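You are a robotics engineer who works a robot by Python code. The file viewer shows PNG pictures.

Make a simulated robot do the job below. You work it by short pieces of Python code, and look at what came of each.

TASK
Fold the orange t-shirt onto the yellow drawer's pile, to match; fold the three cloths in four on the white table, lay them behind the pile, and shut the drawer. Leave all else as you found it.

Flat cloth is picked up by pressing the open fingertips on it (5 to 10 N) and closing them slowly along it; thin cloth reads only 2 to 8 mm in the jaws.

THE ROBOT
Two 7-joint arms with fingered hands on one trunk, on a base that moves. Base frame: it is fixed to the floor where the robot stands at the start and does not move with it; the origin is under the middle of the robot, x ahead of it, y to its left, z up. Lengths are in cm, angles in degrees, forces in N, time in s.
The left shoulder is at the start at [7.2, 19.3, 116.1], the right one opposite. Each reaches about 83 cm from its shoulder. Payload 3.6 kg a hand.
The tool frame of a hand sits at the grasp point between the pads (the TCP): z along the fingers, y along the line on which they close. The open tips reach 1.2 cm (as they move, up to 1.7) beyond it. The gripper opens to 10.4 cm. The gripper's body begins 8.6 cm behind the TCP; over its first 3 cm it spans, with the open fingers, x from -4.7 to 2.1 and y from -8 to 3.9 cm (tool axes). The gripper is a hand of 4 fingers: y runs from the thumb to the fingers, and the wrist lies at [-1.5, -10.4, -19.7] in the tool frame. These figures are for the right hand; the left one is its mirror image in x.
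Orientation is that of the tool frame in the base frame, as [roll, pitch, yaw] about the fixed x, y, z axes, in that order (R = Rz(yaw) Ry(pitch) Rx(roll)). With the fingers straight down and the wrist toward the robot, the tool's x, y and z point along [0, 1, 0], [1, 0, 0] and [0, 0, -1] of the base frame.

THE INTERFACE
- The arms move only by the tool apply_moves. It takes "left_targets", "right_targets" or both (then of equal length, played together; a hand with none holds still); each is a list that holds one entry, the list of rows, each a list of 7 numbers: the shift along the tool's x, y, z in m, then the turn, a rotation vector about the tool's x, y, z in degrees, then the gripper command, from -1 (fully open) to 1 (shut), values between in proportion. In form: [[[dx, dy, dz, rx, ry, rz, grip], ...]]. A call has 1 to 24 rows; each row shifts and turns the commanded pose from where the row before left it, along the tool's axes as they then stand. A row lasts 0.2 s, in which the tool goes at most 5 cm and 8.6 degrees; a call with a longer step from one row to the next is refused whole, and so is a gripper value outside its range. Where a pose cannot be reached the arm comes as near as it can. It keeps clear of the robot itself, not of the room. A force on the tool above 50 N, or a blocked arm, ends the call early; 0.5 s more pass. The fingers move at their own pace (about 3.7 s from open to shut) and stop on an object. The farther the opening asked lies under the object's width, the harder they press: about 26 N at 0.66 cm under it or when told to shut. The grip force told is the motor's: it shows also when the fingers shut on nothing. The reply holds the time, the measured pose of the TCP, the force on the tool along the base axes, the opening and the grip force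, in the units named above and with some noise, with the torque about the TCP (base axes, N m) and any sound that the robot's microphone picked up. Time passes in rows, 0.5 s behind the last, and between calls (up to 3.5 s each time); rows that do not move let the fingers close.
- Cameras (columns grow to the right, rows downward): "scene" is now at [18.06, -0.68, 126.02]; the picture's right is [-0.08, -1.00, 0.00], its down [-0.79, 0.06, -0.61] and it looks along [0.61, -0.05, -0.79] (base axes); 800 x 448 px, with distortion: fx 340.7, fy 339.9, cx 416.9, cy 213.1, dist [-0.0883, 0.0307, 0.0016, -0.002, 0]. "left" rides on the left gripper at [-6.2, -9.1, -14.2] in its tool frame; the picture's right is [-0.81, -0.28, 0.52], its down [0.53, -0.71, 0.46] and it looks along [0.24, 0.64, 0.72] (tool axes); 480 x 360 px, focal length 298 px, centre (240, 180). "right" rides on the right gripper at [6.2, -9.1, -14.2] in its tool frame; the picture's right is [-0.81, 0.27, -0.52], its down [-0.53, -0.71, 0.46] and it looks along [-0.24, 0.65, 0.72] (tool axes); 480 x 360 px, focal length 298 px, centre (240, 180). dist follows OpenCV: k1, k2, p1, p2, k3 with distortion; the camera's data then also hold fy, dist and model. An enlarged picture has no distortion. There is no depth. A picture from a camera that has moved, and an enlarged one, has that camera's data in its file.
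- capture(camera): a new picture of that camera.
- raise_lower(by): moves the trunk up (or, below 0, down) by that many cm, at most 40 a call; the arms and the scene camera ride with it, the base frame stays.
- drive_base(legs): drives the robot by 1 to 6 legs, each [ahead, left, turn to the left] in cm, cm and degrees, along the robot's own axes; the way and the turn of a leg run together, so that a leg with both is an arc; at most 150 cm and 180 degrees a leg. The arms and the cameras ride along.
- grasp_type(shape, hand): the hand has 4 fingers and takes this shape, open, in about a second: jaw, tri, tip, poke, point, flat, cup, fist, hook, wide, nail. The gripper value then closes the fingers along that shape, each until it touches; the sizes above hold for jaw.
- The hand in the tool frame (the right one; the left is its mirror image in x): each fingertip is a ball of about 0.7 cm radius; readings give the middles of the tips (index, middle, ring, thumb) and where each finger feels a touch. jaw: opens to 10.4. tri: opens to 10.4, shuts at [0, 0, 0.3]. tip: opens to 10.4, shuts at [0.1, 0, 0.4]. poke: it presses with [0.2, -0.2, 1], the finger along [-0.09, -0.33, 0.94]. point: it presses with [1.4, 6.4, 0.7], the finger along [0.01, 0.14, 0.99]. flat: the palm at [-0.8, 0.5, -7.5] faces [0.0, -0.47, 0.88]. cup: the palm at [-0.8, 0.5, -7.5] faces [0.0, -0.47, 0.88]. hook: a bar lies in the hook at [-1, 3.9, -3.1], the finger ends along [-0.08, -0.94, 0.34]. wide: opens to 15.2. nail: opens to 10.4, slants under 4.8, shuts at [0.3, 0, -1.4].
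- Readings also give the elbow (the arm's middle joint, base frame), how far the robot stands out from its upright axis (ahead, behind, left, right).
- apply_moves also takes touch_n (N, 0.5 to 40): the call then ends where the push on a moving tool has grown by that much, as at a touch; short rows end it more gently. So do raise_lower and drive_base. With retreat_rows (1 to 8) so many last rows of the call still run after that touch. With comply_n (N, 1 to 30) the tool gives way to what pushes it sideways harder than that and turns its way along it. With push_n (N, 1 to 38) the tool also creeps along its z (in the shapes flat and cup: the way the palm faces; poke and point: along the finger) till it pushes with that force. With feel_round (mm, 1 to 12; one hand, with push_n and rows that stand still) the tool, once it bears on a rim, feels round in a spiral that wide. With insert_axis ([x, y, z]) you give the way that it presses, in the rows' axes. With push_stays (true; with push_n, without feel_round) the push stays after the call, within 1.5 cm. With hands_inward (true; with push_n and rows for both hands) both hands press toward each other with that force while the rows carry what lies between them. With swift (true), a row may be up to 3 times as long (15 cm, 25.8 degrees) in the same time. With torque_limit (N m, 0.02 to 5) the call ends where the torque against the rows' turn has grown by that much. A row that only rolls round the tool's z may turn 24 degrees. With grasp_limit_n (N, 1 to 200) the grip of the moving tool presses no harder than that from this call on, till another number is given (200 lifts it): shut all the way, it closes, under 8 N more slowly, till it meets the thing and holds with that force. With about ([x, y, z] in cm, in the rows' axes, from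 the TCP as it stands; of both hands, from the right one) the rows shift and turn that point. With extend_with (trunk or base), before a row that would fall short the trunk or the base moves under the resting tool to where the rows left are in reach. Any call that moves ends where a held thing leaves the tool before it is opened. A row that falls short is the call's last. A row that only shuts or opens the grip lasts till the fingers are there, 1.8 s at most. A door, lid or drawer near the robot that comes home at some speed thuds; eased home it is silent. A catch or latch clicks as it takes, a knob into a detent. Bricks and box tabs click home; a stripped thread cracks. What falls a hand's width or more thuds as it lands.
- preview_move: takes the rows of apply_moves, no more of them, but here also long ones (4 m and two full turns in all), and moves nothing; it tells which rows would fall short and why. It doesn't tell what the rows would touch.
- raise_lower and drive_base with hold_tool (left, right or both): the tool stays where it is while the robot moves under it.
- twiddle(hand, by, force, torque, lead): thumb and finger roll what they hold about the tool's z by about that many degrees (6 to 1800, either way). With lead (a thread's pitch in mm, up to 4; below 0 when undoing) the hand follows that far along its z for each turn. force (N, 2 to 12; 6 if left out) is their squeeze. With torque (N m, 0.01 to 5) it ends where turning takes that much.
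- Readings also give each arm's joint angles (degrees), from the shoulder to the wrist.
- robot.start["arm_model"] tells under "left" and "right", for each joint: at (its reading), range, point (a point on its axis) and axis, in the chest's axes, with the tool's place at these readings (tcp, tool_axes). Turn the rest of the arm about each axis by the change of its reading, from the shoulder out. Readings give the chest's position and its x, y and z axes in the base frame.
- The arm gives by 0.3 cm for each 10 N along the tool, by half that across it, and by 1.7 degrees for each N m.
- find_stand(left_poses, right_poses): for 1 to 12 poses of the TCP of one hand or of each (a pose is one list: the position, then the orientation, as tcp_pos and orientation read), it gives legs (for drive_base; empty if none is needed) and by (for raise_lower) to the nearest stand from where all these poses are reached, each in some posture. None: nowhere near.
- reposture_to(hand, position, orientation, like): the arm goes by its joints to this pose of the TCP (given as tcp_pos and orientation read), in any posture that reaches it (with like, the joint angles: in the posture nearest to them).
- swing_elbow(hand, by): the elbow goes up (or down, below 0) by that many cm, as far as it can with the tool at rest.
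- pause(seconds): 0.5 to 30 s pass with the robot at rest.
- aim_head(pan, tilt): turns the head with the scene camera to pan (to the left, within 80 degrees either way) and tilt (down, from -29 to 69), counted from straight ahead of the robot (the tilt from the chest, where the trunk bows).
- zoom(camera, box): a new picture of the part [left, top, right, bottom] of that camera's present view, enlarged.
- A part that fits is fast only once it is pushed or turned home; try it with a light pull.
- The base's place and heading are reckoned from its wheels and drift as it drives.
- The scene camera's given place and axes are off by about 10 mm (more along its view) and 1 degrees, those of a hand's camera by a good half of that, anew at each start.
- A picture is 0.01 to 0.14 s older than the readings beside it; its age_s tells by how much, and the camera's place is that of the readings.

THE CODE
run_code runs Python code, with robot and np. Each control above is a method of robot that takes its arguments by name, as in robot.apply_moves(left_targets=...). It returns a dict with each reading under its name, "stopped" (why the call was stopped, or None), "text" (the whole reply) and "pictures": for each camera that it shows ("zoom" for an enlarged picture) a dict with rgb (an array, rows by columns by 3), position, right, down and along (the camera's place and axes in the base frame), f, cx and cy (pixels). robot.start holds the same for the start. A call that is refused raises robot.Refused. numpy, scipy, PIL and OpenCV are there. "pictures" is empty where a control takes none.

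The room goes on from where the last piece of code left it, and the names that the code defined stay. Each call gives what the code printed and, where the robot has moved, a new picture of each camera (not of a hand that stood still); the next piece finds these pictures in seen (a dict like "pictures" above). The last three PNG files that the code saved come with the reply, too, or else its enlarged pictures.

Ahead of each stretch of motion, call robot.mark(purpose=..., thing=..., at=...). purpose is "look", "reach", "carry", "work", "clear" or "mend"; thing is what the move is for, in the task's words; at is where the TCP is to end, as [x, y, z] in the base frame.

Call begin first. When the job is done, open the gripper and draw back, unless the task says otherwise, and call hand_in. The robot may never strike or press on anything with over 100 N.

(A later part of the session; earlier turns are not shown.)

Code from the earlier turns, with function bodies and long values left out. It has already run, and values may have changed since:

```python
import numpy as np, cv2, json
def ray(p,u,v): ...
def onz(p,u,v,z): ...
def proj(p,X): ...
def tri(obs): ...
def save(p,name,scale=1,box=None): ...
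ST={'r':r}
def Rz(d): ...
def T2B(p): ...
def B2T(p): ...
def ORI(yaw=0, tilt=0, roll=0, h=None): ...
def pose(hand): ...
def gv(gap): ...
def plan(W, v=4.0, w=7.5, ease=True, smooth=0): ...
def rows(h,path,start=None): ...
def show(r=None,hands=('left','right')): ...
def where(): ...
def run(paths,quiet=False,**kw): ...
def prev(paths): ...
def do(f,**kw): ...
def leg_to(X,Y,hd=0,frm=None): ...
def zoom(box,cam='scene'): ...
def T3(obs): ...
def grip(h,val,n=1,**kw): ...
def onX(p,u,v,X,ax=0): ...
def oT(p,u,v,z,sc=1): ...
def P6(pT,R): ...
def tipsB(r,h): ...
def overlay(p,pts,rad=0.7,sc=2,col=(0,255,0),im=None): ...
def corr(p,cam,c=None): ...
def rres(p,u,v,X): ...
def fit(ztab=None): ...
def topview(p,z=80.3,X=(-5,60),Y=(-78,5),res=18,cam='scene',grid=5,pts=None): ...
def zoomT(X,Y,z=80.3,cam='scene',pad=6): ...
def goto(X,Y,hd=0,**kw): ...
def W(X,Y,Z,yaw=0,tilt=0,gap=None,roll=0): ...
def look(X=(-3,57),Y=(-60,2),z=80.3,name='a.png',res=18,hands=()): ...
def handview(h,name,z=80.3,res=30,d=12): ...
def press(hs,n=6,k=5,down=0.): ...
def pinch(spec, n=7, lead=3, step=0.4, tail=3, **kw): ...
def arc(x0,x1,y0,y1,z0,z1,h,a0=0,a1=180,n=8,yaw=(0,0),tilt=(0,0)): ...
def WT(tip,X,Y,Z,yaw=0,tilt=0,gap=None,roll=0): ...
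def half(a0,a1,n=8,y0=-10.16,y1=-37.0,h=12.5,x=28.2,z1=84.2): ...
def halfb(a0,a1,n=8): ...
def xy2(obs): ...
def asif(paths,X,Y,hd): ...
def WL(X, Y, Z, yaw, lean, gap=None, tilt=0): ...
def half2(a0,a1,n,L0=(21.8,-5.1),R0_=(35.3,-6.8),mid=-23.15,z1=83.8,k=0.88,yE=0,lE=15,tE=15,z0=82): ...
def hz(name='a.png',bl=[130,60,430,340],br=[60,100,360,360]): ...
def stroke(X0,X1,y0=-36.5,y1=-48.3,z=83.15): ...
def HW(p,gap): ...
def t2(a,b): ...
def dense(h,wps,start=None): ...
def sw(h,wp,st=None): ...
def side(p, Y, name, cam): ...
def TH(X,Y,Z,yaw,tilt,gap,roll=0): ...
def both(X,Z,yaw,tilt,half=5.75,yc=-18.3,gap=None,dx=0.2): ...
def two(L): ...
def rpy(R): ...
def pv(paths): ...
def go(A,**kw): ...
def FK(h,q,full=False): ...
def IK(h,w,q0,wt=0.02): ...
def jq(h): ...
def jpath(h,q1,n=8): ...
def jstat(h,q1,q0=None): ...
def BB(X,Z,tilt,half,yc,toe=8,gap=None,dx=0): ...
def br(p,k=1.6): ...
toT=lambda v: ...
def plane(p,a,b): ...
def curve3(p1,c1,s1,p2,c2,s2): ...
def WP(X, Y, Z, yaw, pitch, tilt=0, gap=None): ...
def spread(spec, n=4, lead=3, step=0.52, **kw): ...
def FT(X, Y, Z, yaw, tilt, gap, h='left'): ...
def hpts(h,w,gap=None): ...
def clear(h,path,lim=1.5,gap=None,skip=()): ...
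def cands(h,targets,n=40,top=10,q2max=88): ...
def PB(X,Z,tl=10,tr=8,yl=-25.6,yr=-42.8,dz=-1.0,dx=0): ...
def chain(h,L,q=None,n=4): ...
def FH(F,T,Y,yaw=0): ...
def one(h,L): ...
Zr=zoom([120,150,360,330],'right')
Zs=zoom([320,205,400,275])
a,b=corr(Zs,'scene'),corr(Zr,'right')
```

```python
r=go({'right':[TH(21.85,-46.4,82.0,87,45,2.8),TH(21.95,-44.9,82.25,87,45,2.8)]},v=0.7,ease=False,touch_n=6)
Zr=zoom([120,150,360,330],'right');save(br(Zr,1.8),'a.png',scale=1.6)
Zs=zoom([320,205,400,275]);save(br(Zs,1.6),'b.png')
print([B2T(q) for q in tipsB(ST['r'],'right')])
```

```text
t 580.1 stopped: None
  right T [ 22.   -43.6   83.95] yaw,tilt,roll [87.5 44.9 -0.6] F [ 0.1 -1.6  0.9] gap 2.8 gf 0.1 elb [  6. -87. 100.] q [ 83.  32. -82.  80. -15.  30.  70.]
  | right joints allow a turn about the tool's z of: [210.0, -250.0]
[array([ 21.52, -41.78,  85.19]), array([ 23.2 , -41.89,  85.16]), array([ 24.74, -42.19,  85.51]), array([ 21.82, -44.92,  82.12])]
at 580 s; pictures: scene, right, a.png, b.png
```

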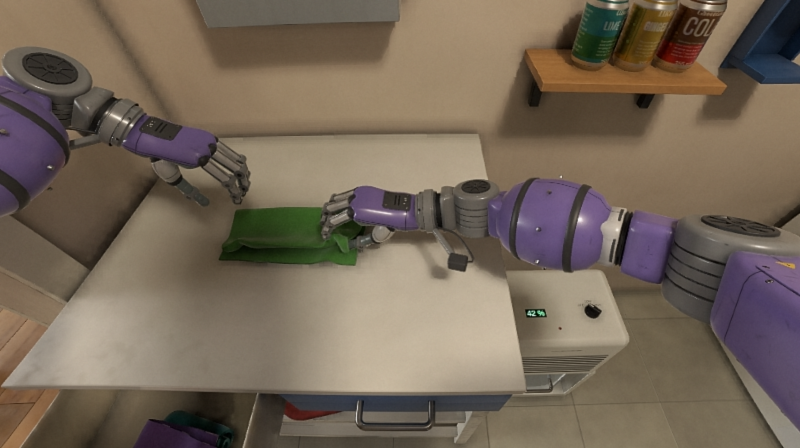

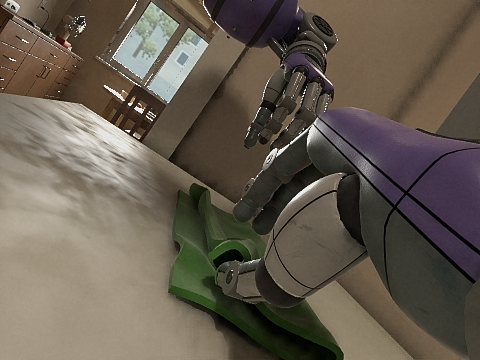

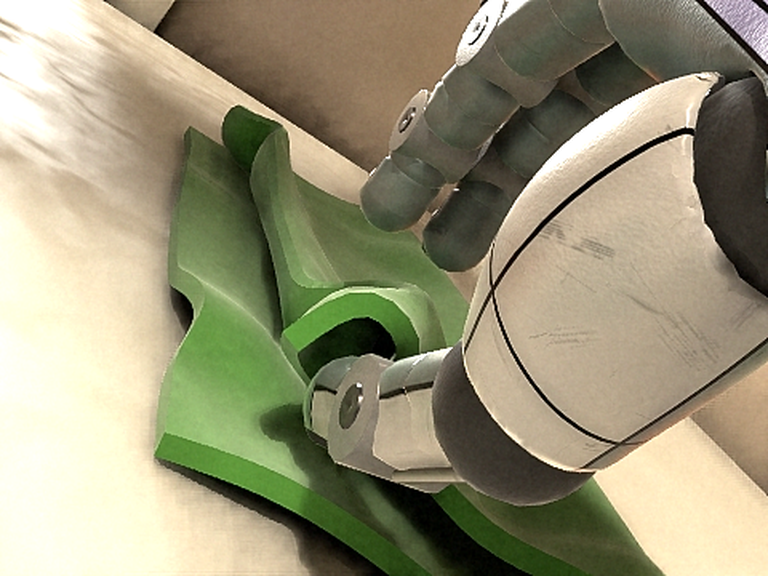

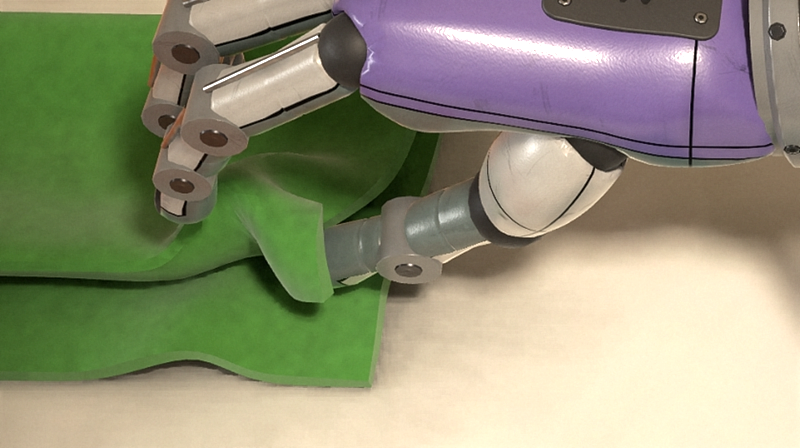

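```python
r=go({'right':[TH(21.95,-44.9,82.35,87,45,1.2)]},v=0.22,ease=False,grasp_limit_n=12)
grip('right',1.0,3,grasp_limit_n=12)
Zr=zoom([120,150,360,330],'right');save(br(Zr,1.8),'a.png',scale=1.6)
Zs=zoom([320,205,400,275]);save(br(Zs,1.6),'b.png')
print([B2T(q) for q in tipsB(ST['r'],'right')])
```

```text
t 581.4 stopped: None
  right T [ 21.94 -44.17  83.42] yaw,tilt,roll [87.  44.9  0.1] F [ 0.2 -1.8  0.9] gap 1.54 gf 11.4 elb [  5. -87. 100.] q [ 82.  32. -82.  79. -15.  31.  70.]
  | right joints allow a turn about the tool's z of: [220.0, -250.0]
t 582.3 stopped: None
  right T [ 21.96 -44.17  83.43] yaw,tilt,roll [87.  44.9  0.1] F [ 0.1 -1.8  1.1] gap 1.02 gf 11.8 elb [  5. -87. 100.] q [ 82.  32. -82.  79. -15.  31.  70.]
  | left_mean force: [-0.5, 0.23, 0.0]
  | right_mean force: [1.28, -1.27, 0.99]
  | right joints allow a turn about the tool's z of: [220.0, -250.0]
[array([ 21.39, -43.34,  83.84]), array([ 23.04, -43.32,  84.11]), array([ 24.63, -43.8 ,  83.98]), array([ 21.84, -44.47,  82.92])]
at 582 s; pictures: scene, right, a.png, b.png
```

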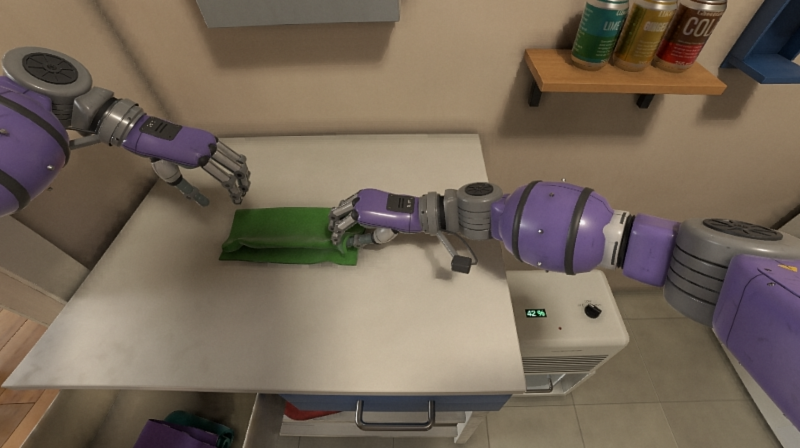

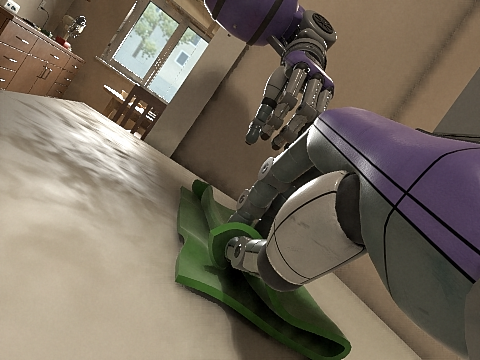

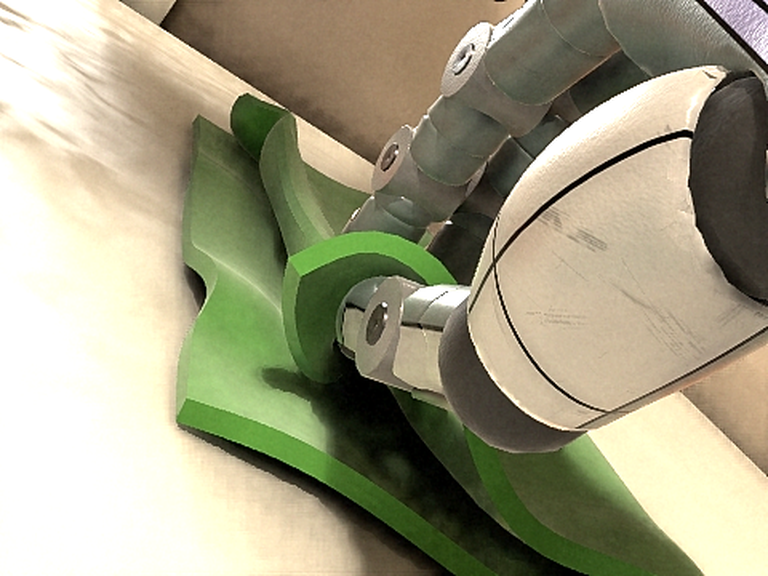

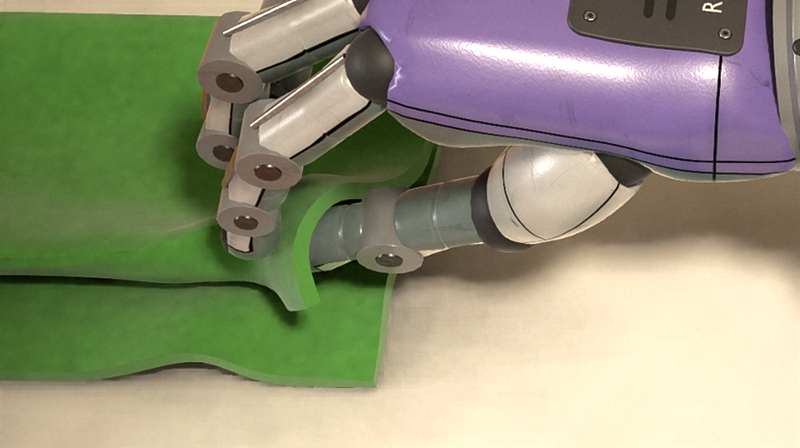

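```python
r=go({'right':[W(23,-44.6,86,87,44),W(26,-44.4,88.5,87,42)]},v=1.2,smooth=1)
Zr=zoom([120,150,360,330],'right');save(br(Zr,1.6),'a.png',scale=1.6)
Zs=zoom([205,180,395,286]);save(br(Zs,1.6),'b.png')
```

```text
t 584.2 stopped: None
  right T [ 26.01 -44.45  88.52] yaw,tilt,roll [86.6 42.3  0.1] F [-0.2 -1.6  0.7] gap 0.96 gf 12.0 elb [  8. -86. 104.] q [ 93.  32. -87.  77. -15.  32.  79.]
  | right joints allow a turn about the tool's z of: [220.0, -270.0]
at 584 s; pictures: scene, right, a.png, b.png
```

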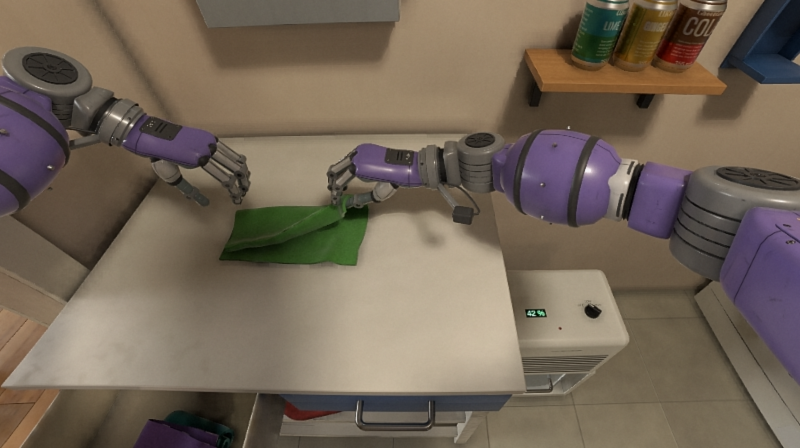

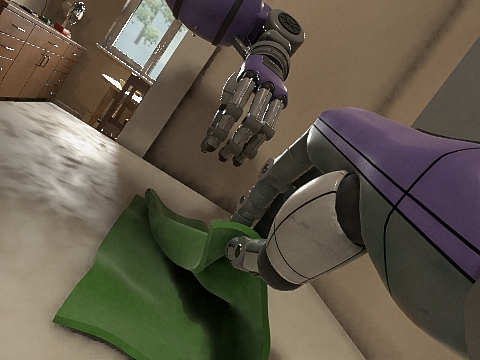

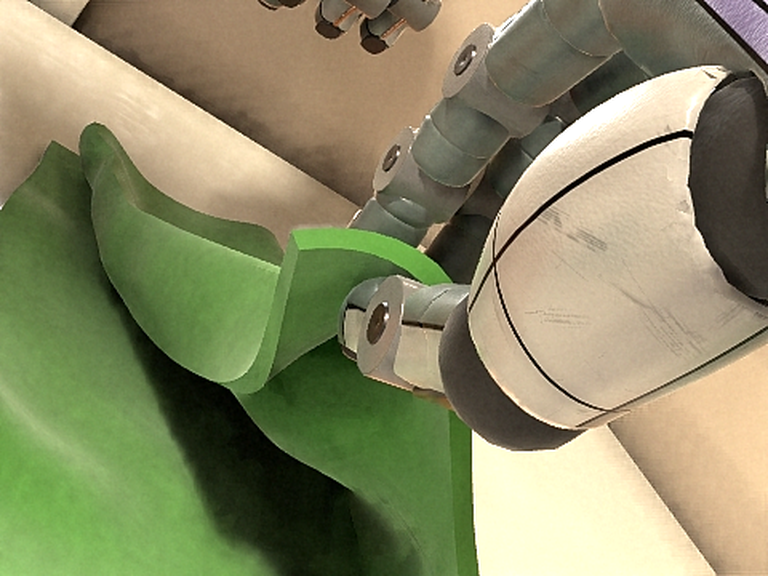

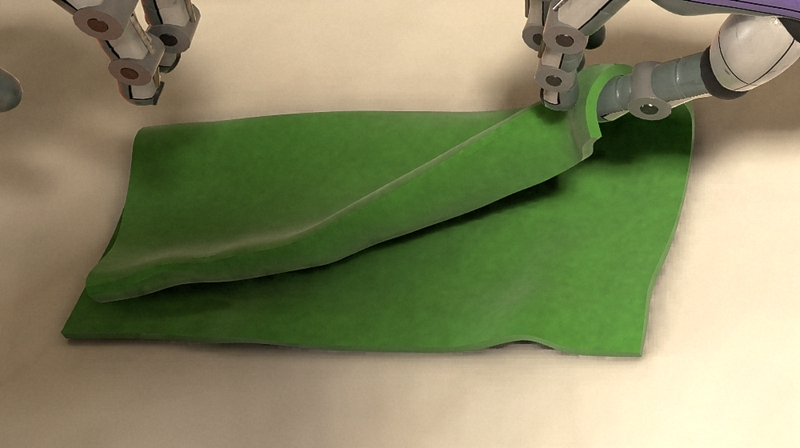

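```python
Zs=zoom([205,220,285,270]);save(br(Zs,1.9),'a.png',scale=1.3)
Zl=zoom([240,230,400,350],'left');save(br(Zl,1.9),'b.png',scale=1.7)
Zr=zoom([120,180,200,240],'right');save(br(Zr,1.9),'c.png',scale=1.5)
```

```text
at 584 s; pictures: a.png, b.png, c.png
```

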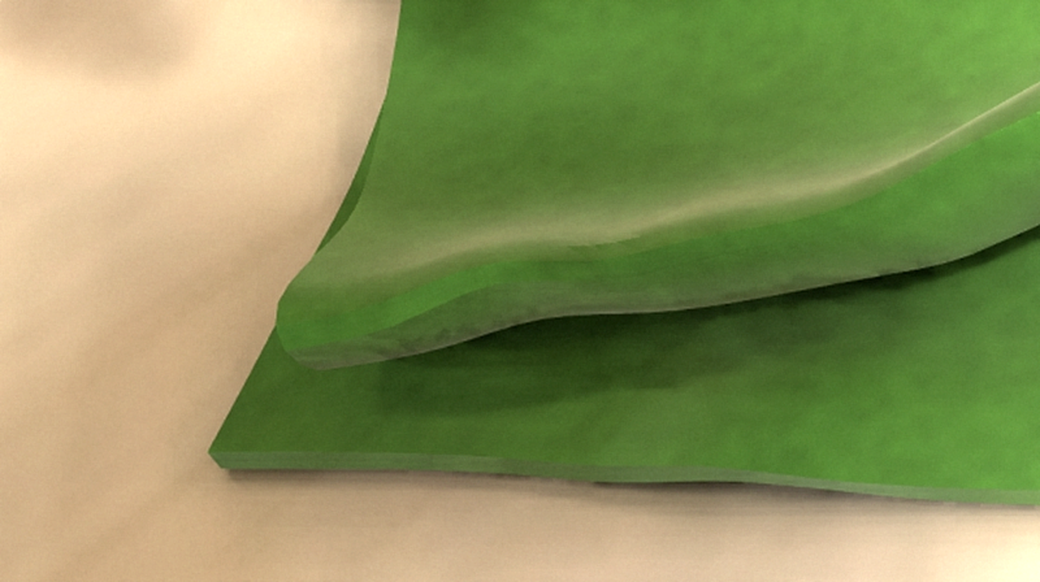

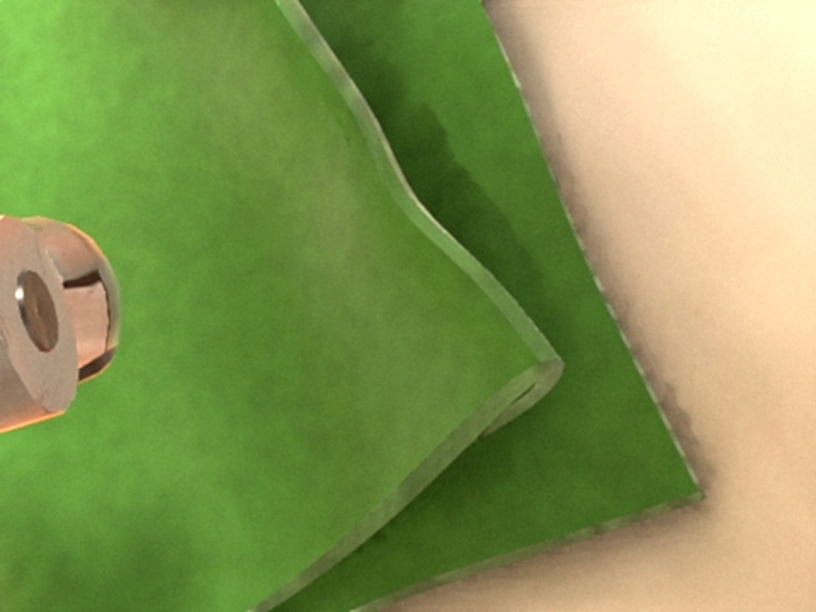

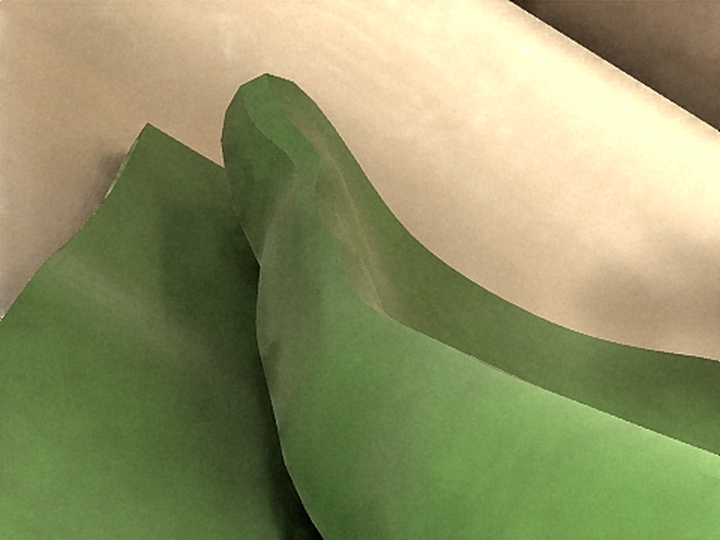

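```python
a,b,c=corr(Zs,'scene'),corr(Zl,'left'),corr(Zr,'right')
print(T3([(a,281/1.3,318/1.3),(b,552/1.7,366/1.7),(c,262/1.5,80/1.5)]))
print(T3([(a,520/1.3,268/1.3),(b,400/1.7,200/1.7)]),oT(a,212,452,80.4,1.3),oT(b,700,493,80.4,1.7))
r=go({'left':[W(23,-25,89,-50,4,4),W(22.0,-24.6,85.5,-8,0,3.7)]},v=3,smooth=1)
handview('left','a.png',z=82,d=8,res=40)
```

```text
(array([ 21.05, -23.67,  82.36]), [0.25, 0.39, 0.16])
(array([ 22.  , -26.81,  82.17]), [0.27, 0.27]) [ 20.27 -22.25  80.4 ] [ 19.9  -22.01  80.4 ]
t 587.4 stopped: None
  left T [ 22.03 -24.53  85.54] yaw,tilt,roll [-7.8  0.5  0.1] F [-0.4  0.2  0.2] gap 3.74 gf 0.1 elb [-14.  -9. 108.] q [ 83.  64. -65. 106.  56. -53.  30.]
  | left joints allow a turn about the tool's z of: [170.0, -160.0]
at 587 s; pictures: scene, left, a.png
```

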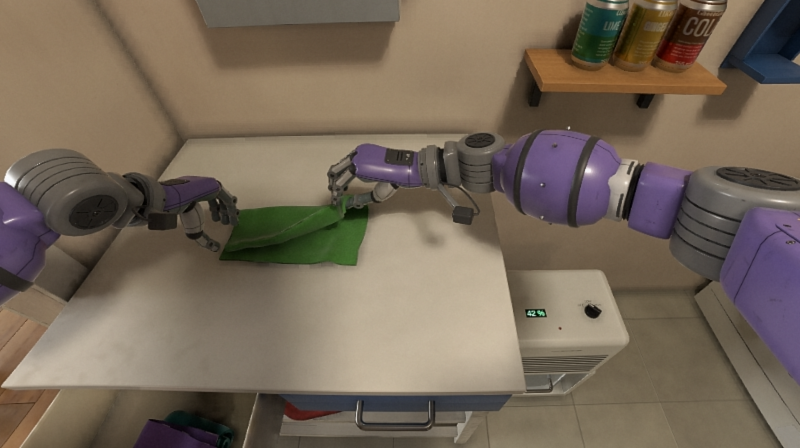

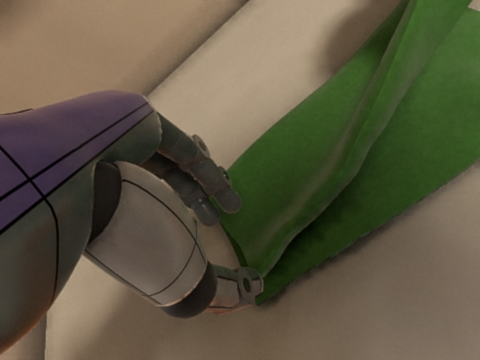

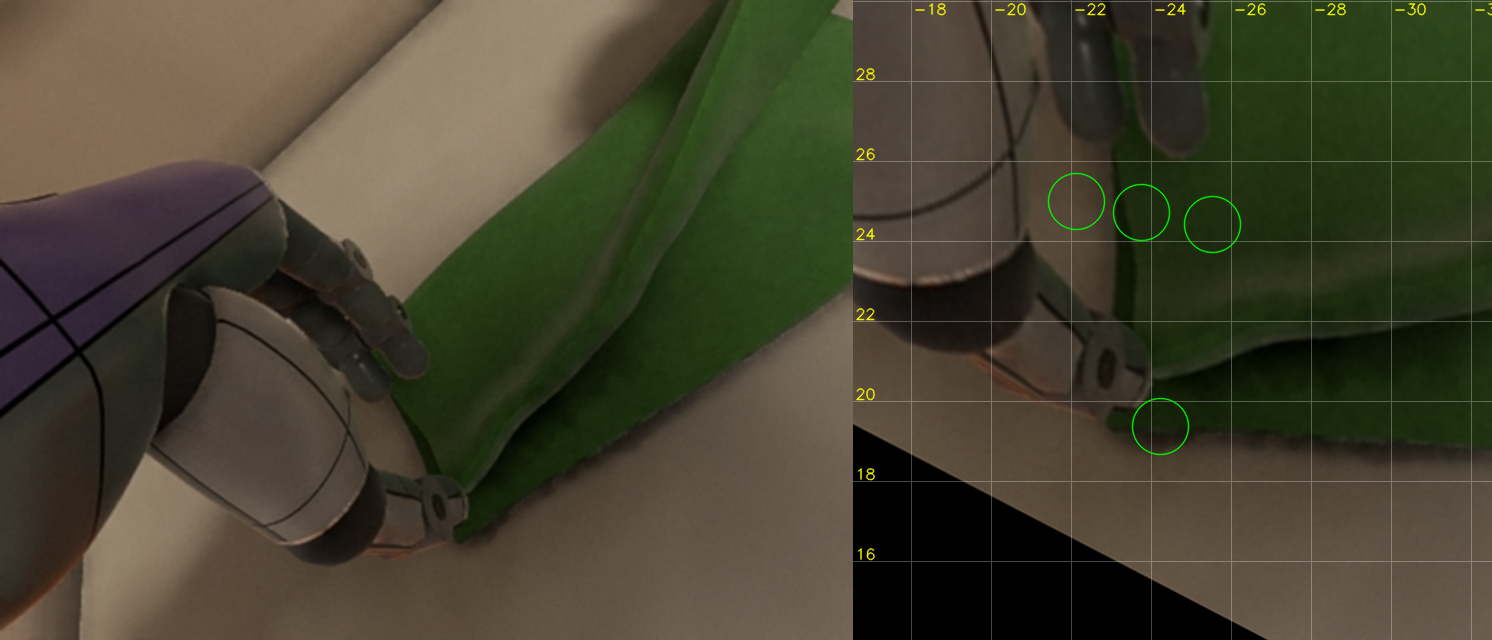

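```python
r=go({'left':[W(22.8,-25.7,83.6,-7,2,3.7),W(22.85,-25.75,82.0,-7,2,3.7)]},v=1.0,touch_n=5)
r=go({'left':[W(23.5,-25.85,82.0,-7,2,1.2)]},v=0.11,ease=False,grasp_limit_n=13)
grip('left',1.0,3,grasp_limit_n=13)
save(br(zoom([140,150,380,350],'left'),1.8),'a.png',scale=1.5)
save(br(zoom([205,215,300,275]),1.9),'b.png')
save(br(zoom([100,150,260,270],'right'),1.9),'c.png',scale=1.5)
```

```text
t 589.4 stopped: None
  left T [ 22.81 -25.71  81.95] yaw,tilt,roll [-7.4  1.7  0.3] F [-0.3  0.7  0.3] gap 3.72 gf 0.1 elb [-14. -10. 106.] q [ 79.  60. -66. 103.  49. -49.  33.]
  | left joints allow a turn about the tool's z of: [160.0, -160.0]
t 591.2 stopped: None
  left T [ 23.51 -25.9   81.97] yaw,tilt,roll [-7.1  1.8  0. ] F [-0.4  0.1  0.5] gap 1.48 gf 13.3 elb [-13. -10. 106.] q [ 80.  59. -66. 101.  49. -49.  33.]
  | left joints allow a turn about the tool's z of: [130.0, -170.0]
t 592.0 stopped: None
  left T [ 23.5  -25.89  81.97] yaw,tilt,roll [-7.1  1.8  0. ] F [0.1 0.4 0.9] gap 1.22 gf 13.6 elb [-13. -10. 106.] q [ 80.  59. -66. 102.  49. -49.  33.]
  | left_mean force: [-0.16, 0.04, 0.82]
  | right_mean force: [1.16, -1.33, 0.68]
  | left joints allow a turn about the tool's z of: [130.0, -170.0]
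at 592 s; pictures: scene, left, a.png, b.png, c.png
```

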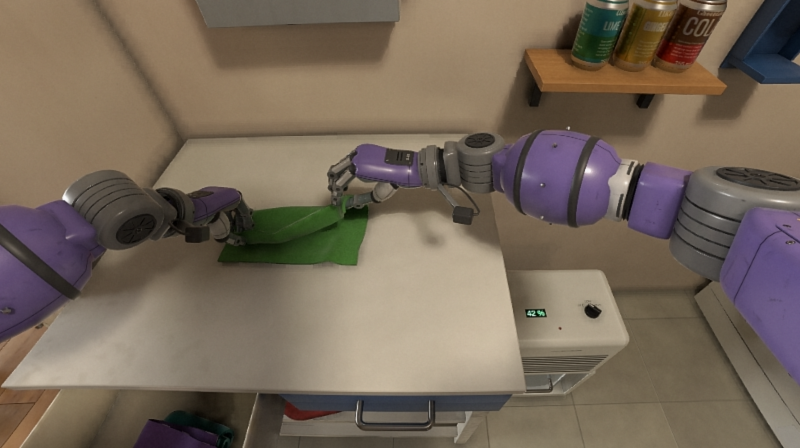

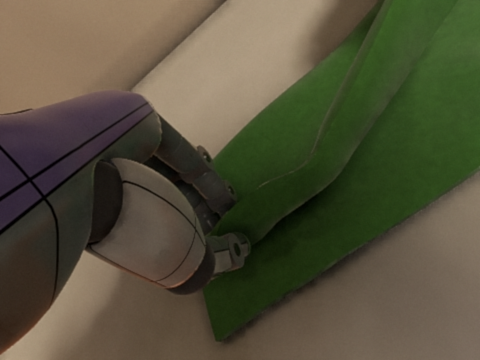

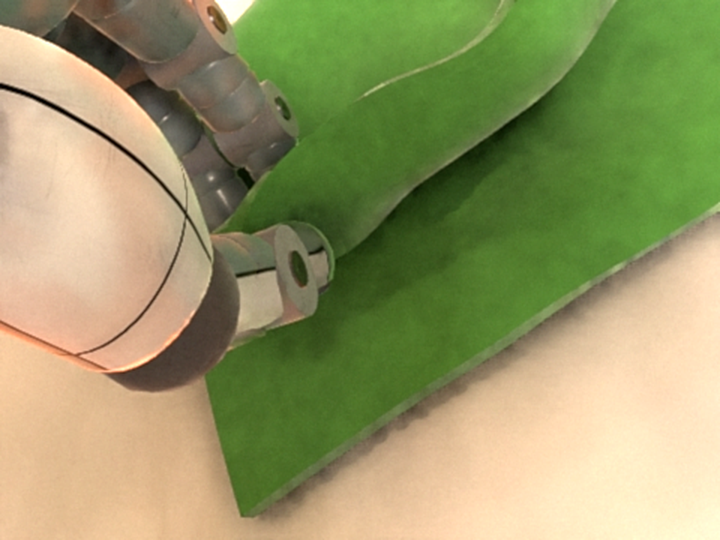

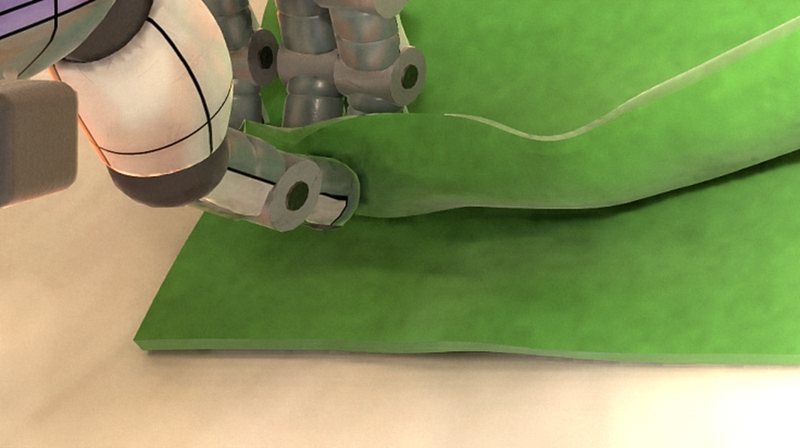

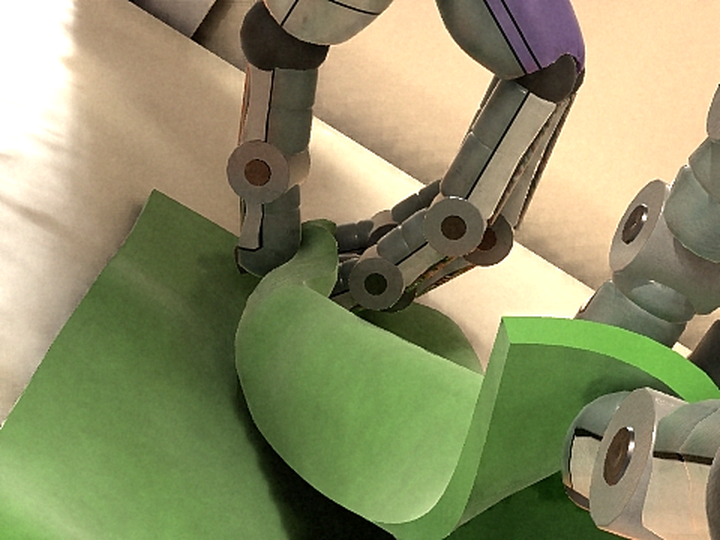

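```python
r=go({'left':[W(24,-25.6,84.5,-6,-5),W(23.6,-25.1,86.3,-4,-16)],'right':[W(24.8,-44.4,88,87,42),W(22.3,-44.6,86.8,87,43)]},v=1.2,w=4,smooth=1)
save(br(robot.capture(camera='left')['pictures']['left'],1.7),'a.png',scale=1.6)
save(br(zoom([205,180,395,286]),1.7),'b.png')
save(br(zoom([60,130,300,310],'right'),1.7),'c.png',scale=1.5)
```

```text
t 593.9 stopped: None
  left T [ 23.58 -25.1   86.27] yaw,tilt,roll [ -3.9 -15.8  -0.3] F [-0.1  0.3  0.1] gap 1.12 gf 13.2 elb [ -8. -12. 108.] q [ 93.  51. -67.  90.  66. -73.  25.]
  right T [ 22.35 -44.58  86.79] yaw,tilt,roll [87.2 42.9 -0.1] F [ 0.3 -1.6  0.7] gap 0.84 gf 12.0 elb [  7. -88. 103.] q [ 89.  35. -86.  85. -16.  27.  76.]
  | left joints allow a turn about the tool's z of: [80.0, -130.0]
  | right joints allow a turn about the tool's z of: [200.0, -260.0]
at 594 s; pictures: scene, right, left, a.png, b.png, c.png
```

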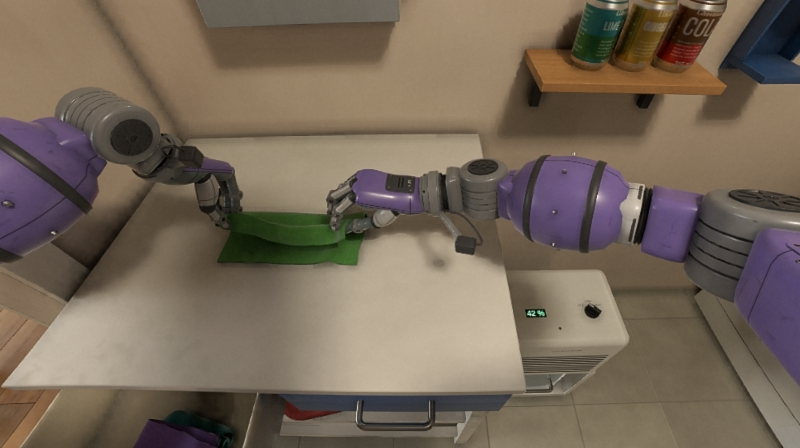

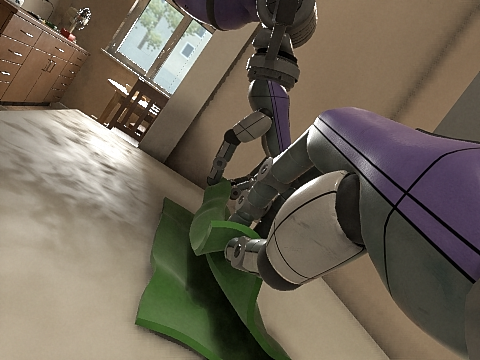

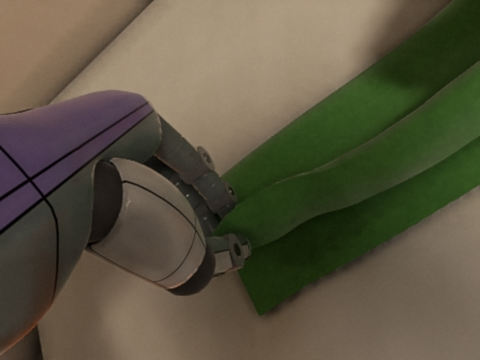

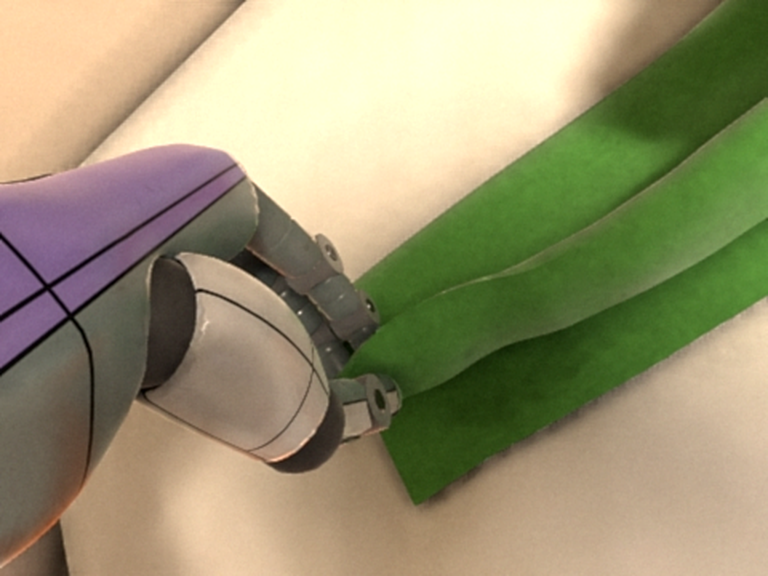

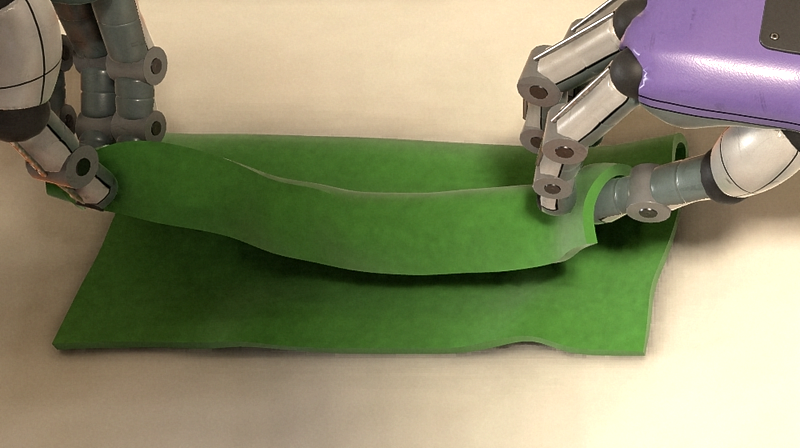

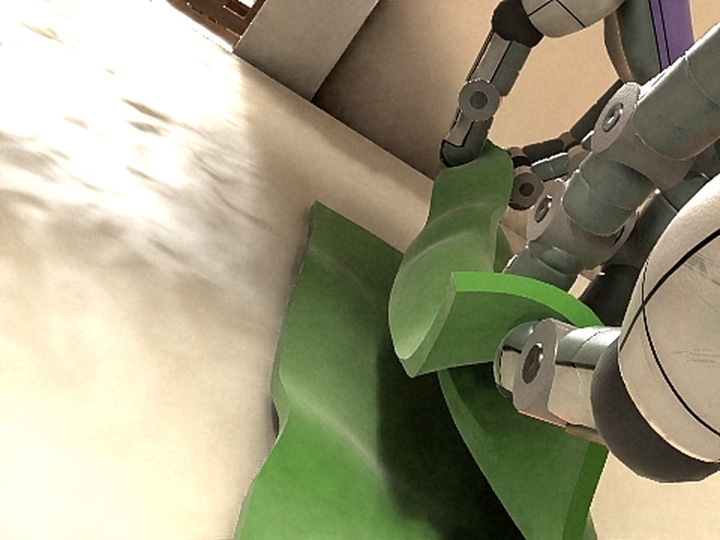

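```python
robot.mark(purpose='work',thing='green cloth',at=T2B([22.8,-24.7,82.3]).tolist())
A={'left':[W(21.3,-24.8,85.4,-3,-22),W(20.2,-24.7,83.9,-3,-25),W(21.3,-24.7,82.9,-3,-25),W(22.8,-24.7,82.3,-3,-25)],
   'right':[W(19.7,-44.9,85.8,87,44),W(18.5,-45.0,84.2,87,45),W(19.5,-45.0,83.2,87,45),W(20.9,-45.0,82.8,87,45)]}
r=go(A,v=0.9,w=4,smooth=1)
save(br(robot.capture(camera='left')['pictures']['left'],1.7),'a.png',scale=1.6)
save(br(zoom([205,190,395,296]),1.7),'b.png')
save(br(zoom([100,130,340,310],'right'),1.7),'c.png',scale=1.5)
```

```text
t 596.6 stopped: None
  left T [ 22.82 -24.71  82.34] yaw,tilt,roll [ -3.2 -24.9  -0.1] F [-0.4  0.4  0.9] gap 0.72 gf 13.0 elb [ -6. -14. 106.] q [ 92.  46. -69.  80.  68. -77.  20.]
  right T [ 20.83 -45.01  82.84] yaw,tilt,roll [87.1 44.6  0. ] F [-0.1 -1.8  0.9] gap 0.84 gf 12.1 elb [  5. -88. 100.] q [ 81.  34. -82.  82. -15.  30.  69.]
  | left joints allow a turn about the tool's z of: [60.0, -110.0]
  | right joints allow a turn about the tool's z of: [210.0, -250.0]
at 597 s; pictures: scene, right, left, a.png, b.png, c.png
```

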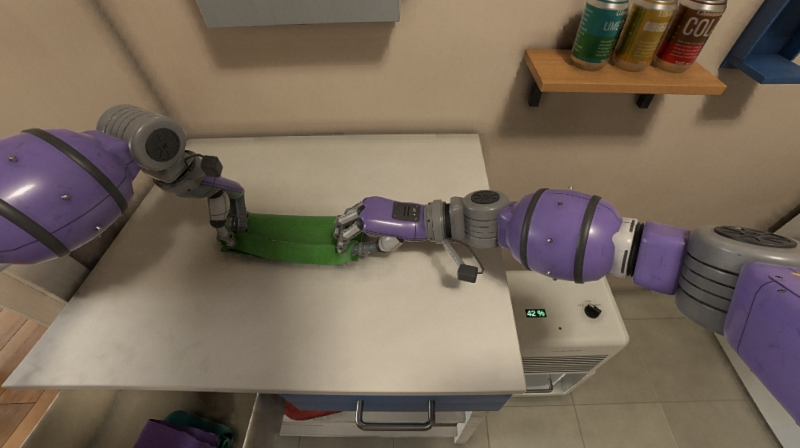

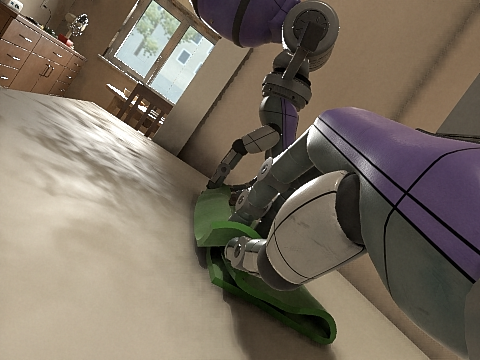

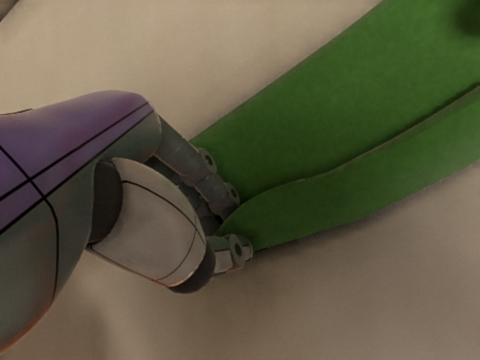

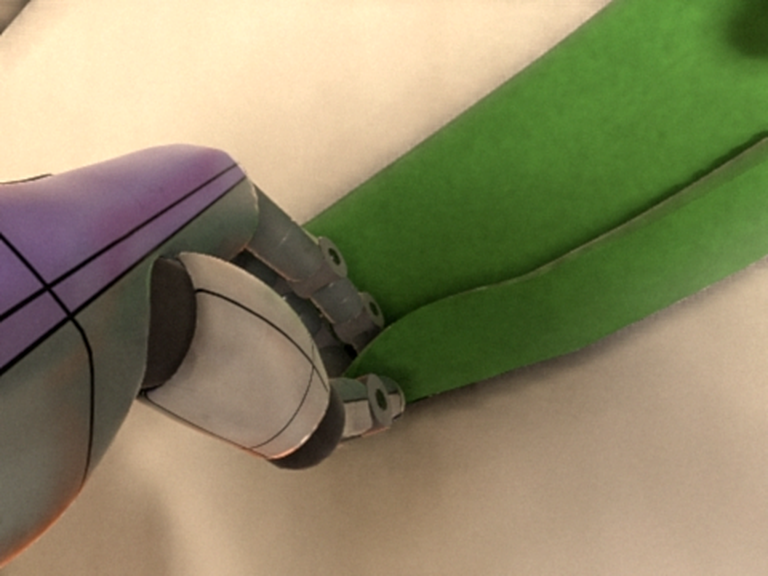

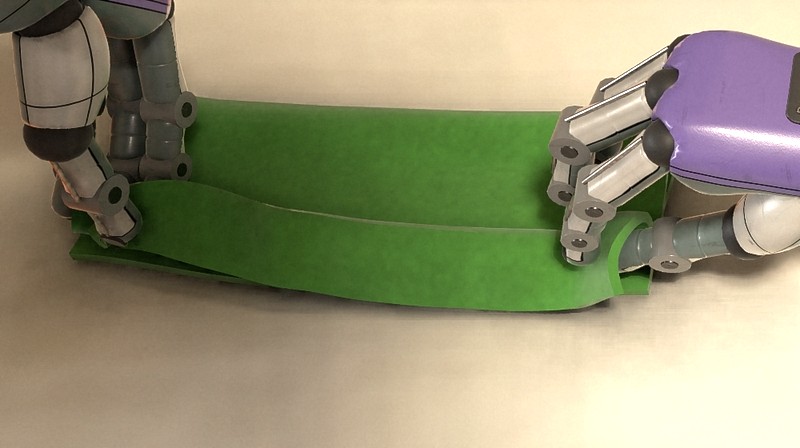

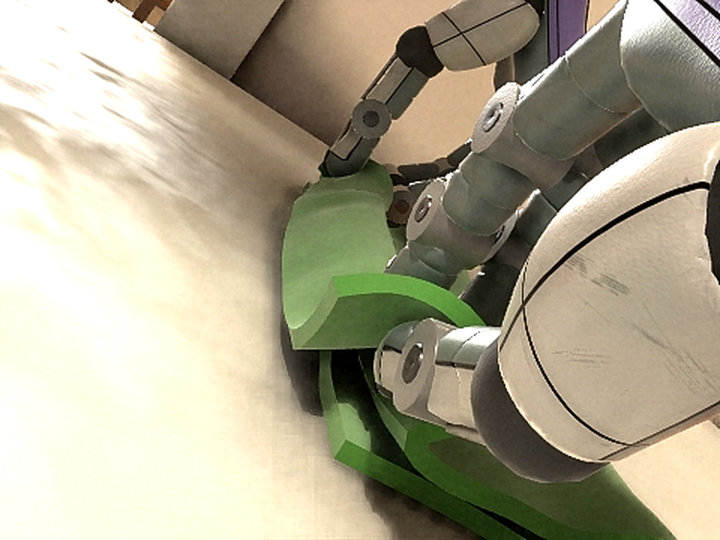

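```python
Z=look(X=(14,36),Y=(-52,-18),name='a.png',res=30,z=80.5,hands=('left','right'))
save(br(zoom([190,200,360,360],'right'),1.9),'b.png',scale=1.7)
save(br(zoom([335,205,385,275]),1.9),'c.png')
```

```text
at 597 s; pictures: a.png, b.png, c.png
```

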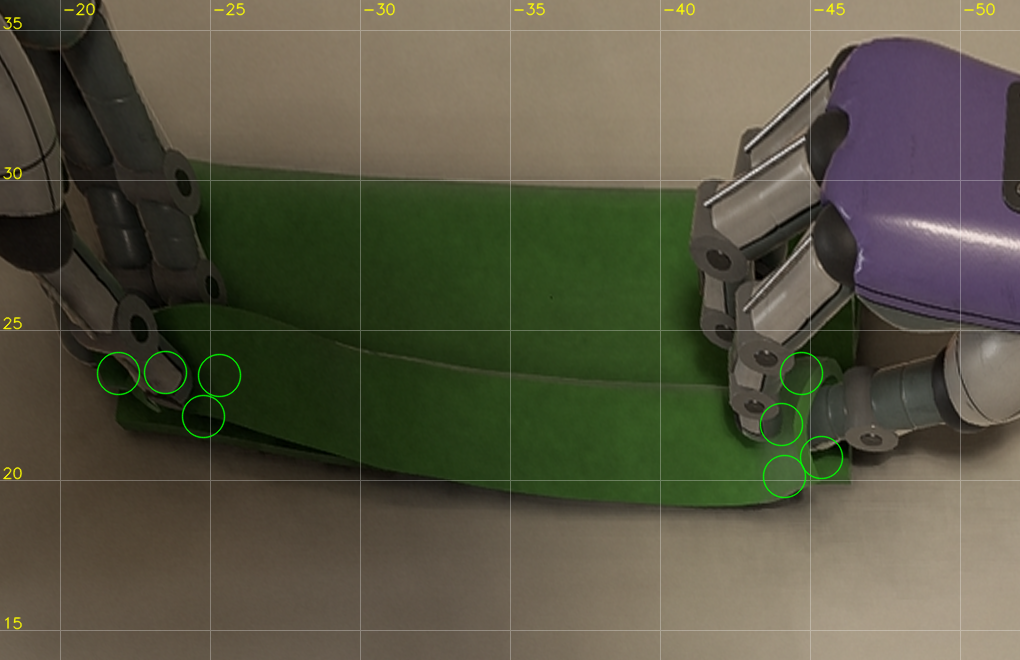

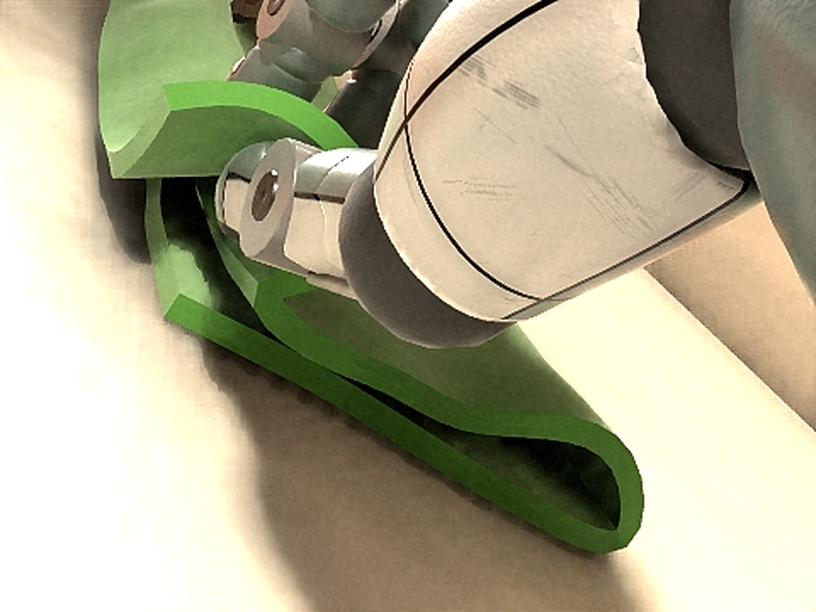

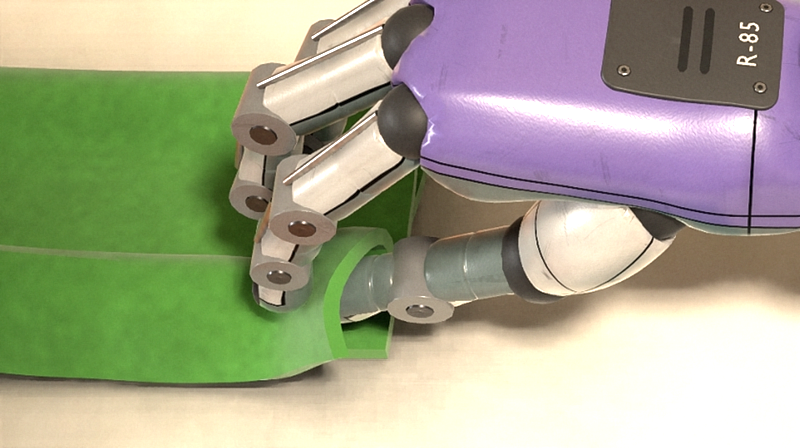

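```python
robot.mark(purpose='mend',thing='green cloth',at=T2B([26.3,-24.8,82.3]).tolist())
A={'left':[W(23.6,-24.7,84.2,-3,-25),W(27.3,-24.8,86,-3,-22),W(31.3,-24.9,86.5,-3,-18)],
   'right':[W(21.7,-45,85.2,87,45),W(25.5,-44.8,87.6,87,44),W(29.7,-44.8,88.6,87,44)]}
r=go(A,v=1.4,w=4,smooth=1)
Z=look(X=(14,40),Y=(-52,-18),name='a.png',res=26,z=80.5,hands=('left','right'))
save(br(robot.capture(camera='right')['pictures']['right'],1.7),'b.png',scale=1.6)
```

```text
t 599.0 stopped: None
  left T [ 31.34 -24.84  86.48] yaw,tilt,roll [ -2.5 -18.1   0.5] F [-0.4  0.3 -0.2] gap 0.6 gf 12.7 elb [ -1. -18. 108.] q [100.  35. -68.  62.  67. -74.  13.]
  right T [ 29.78 -44.88  88.57] yaw,tilt,roll [86.8 44.3  0.1] F [ 0.1 -1.8  0.8] gap 0.84 gf 12.1 elb [  9. -84. 104.] q [ 93.  27. -83.  63. -15.  42.  77.]
  | left joints allow a turn about the tool's z of: [40.0, -80.0]
  | right joints allow a turn about the tool's z of: [230.0, -40.0]
at 599 s; pictures: scene, right, left, a.png, b.png
```

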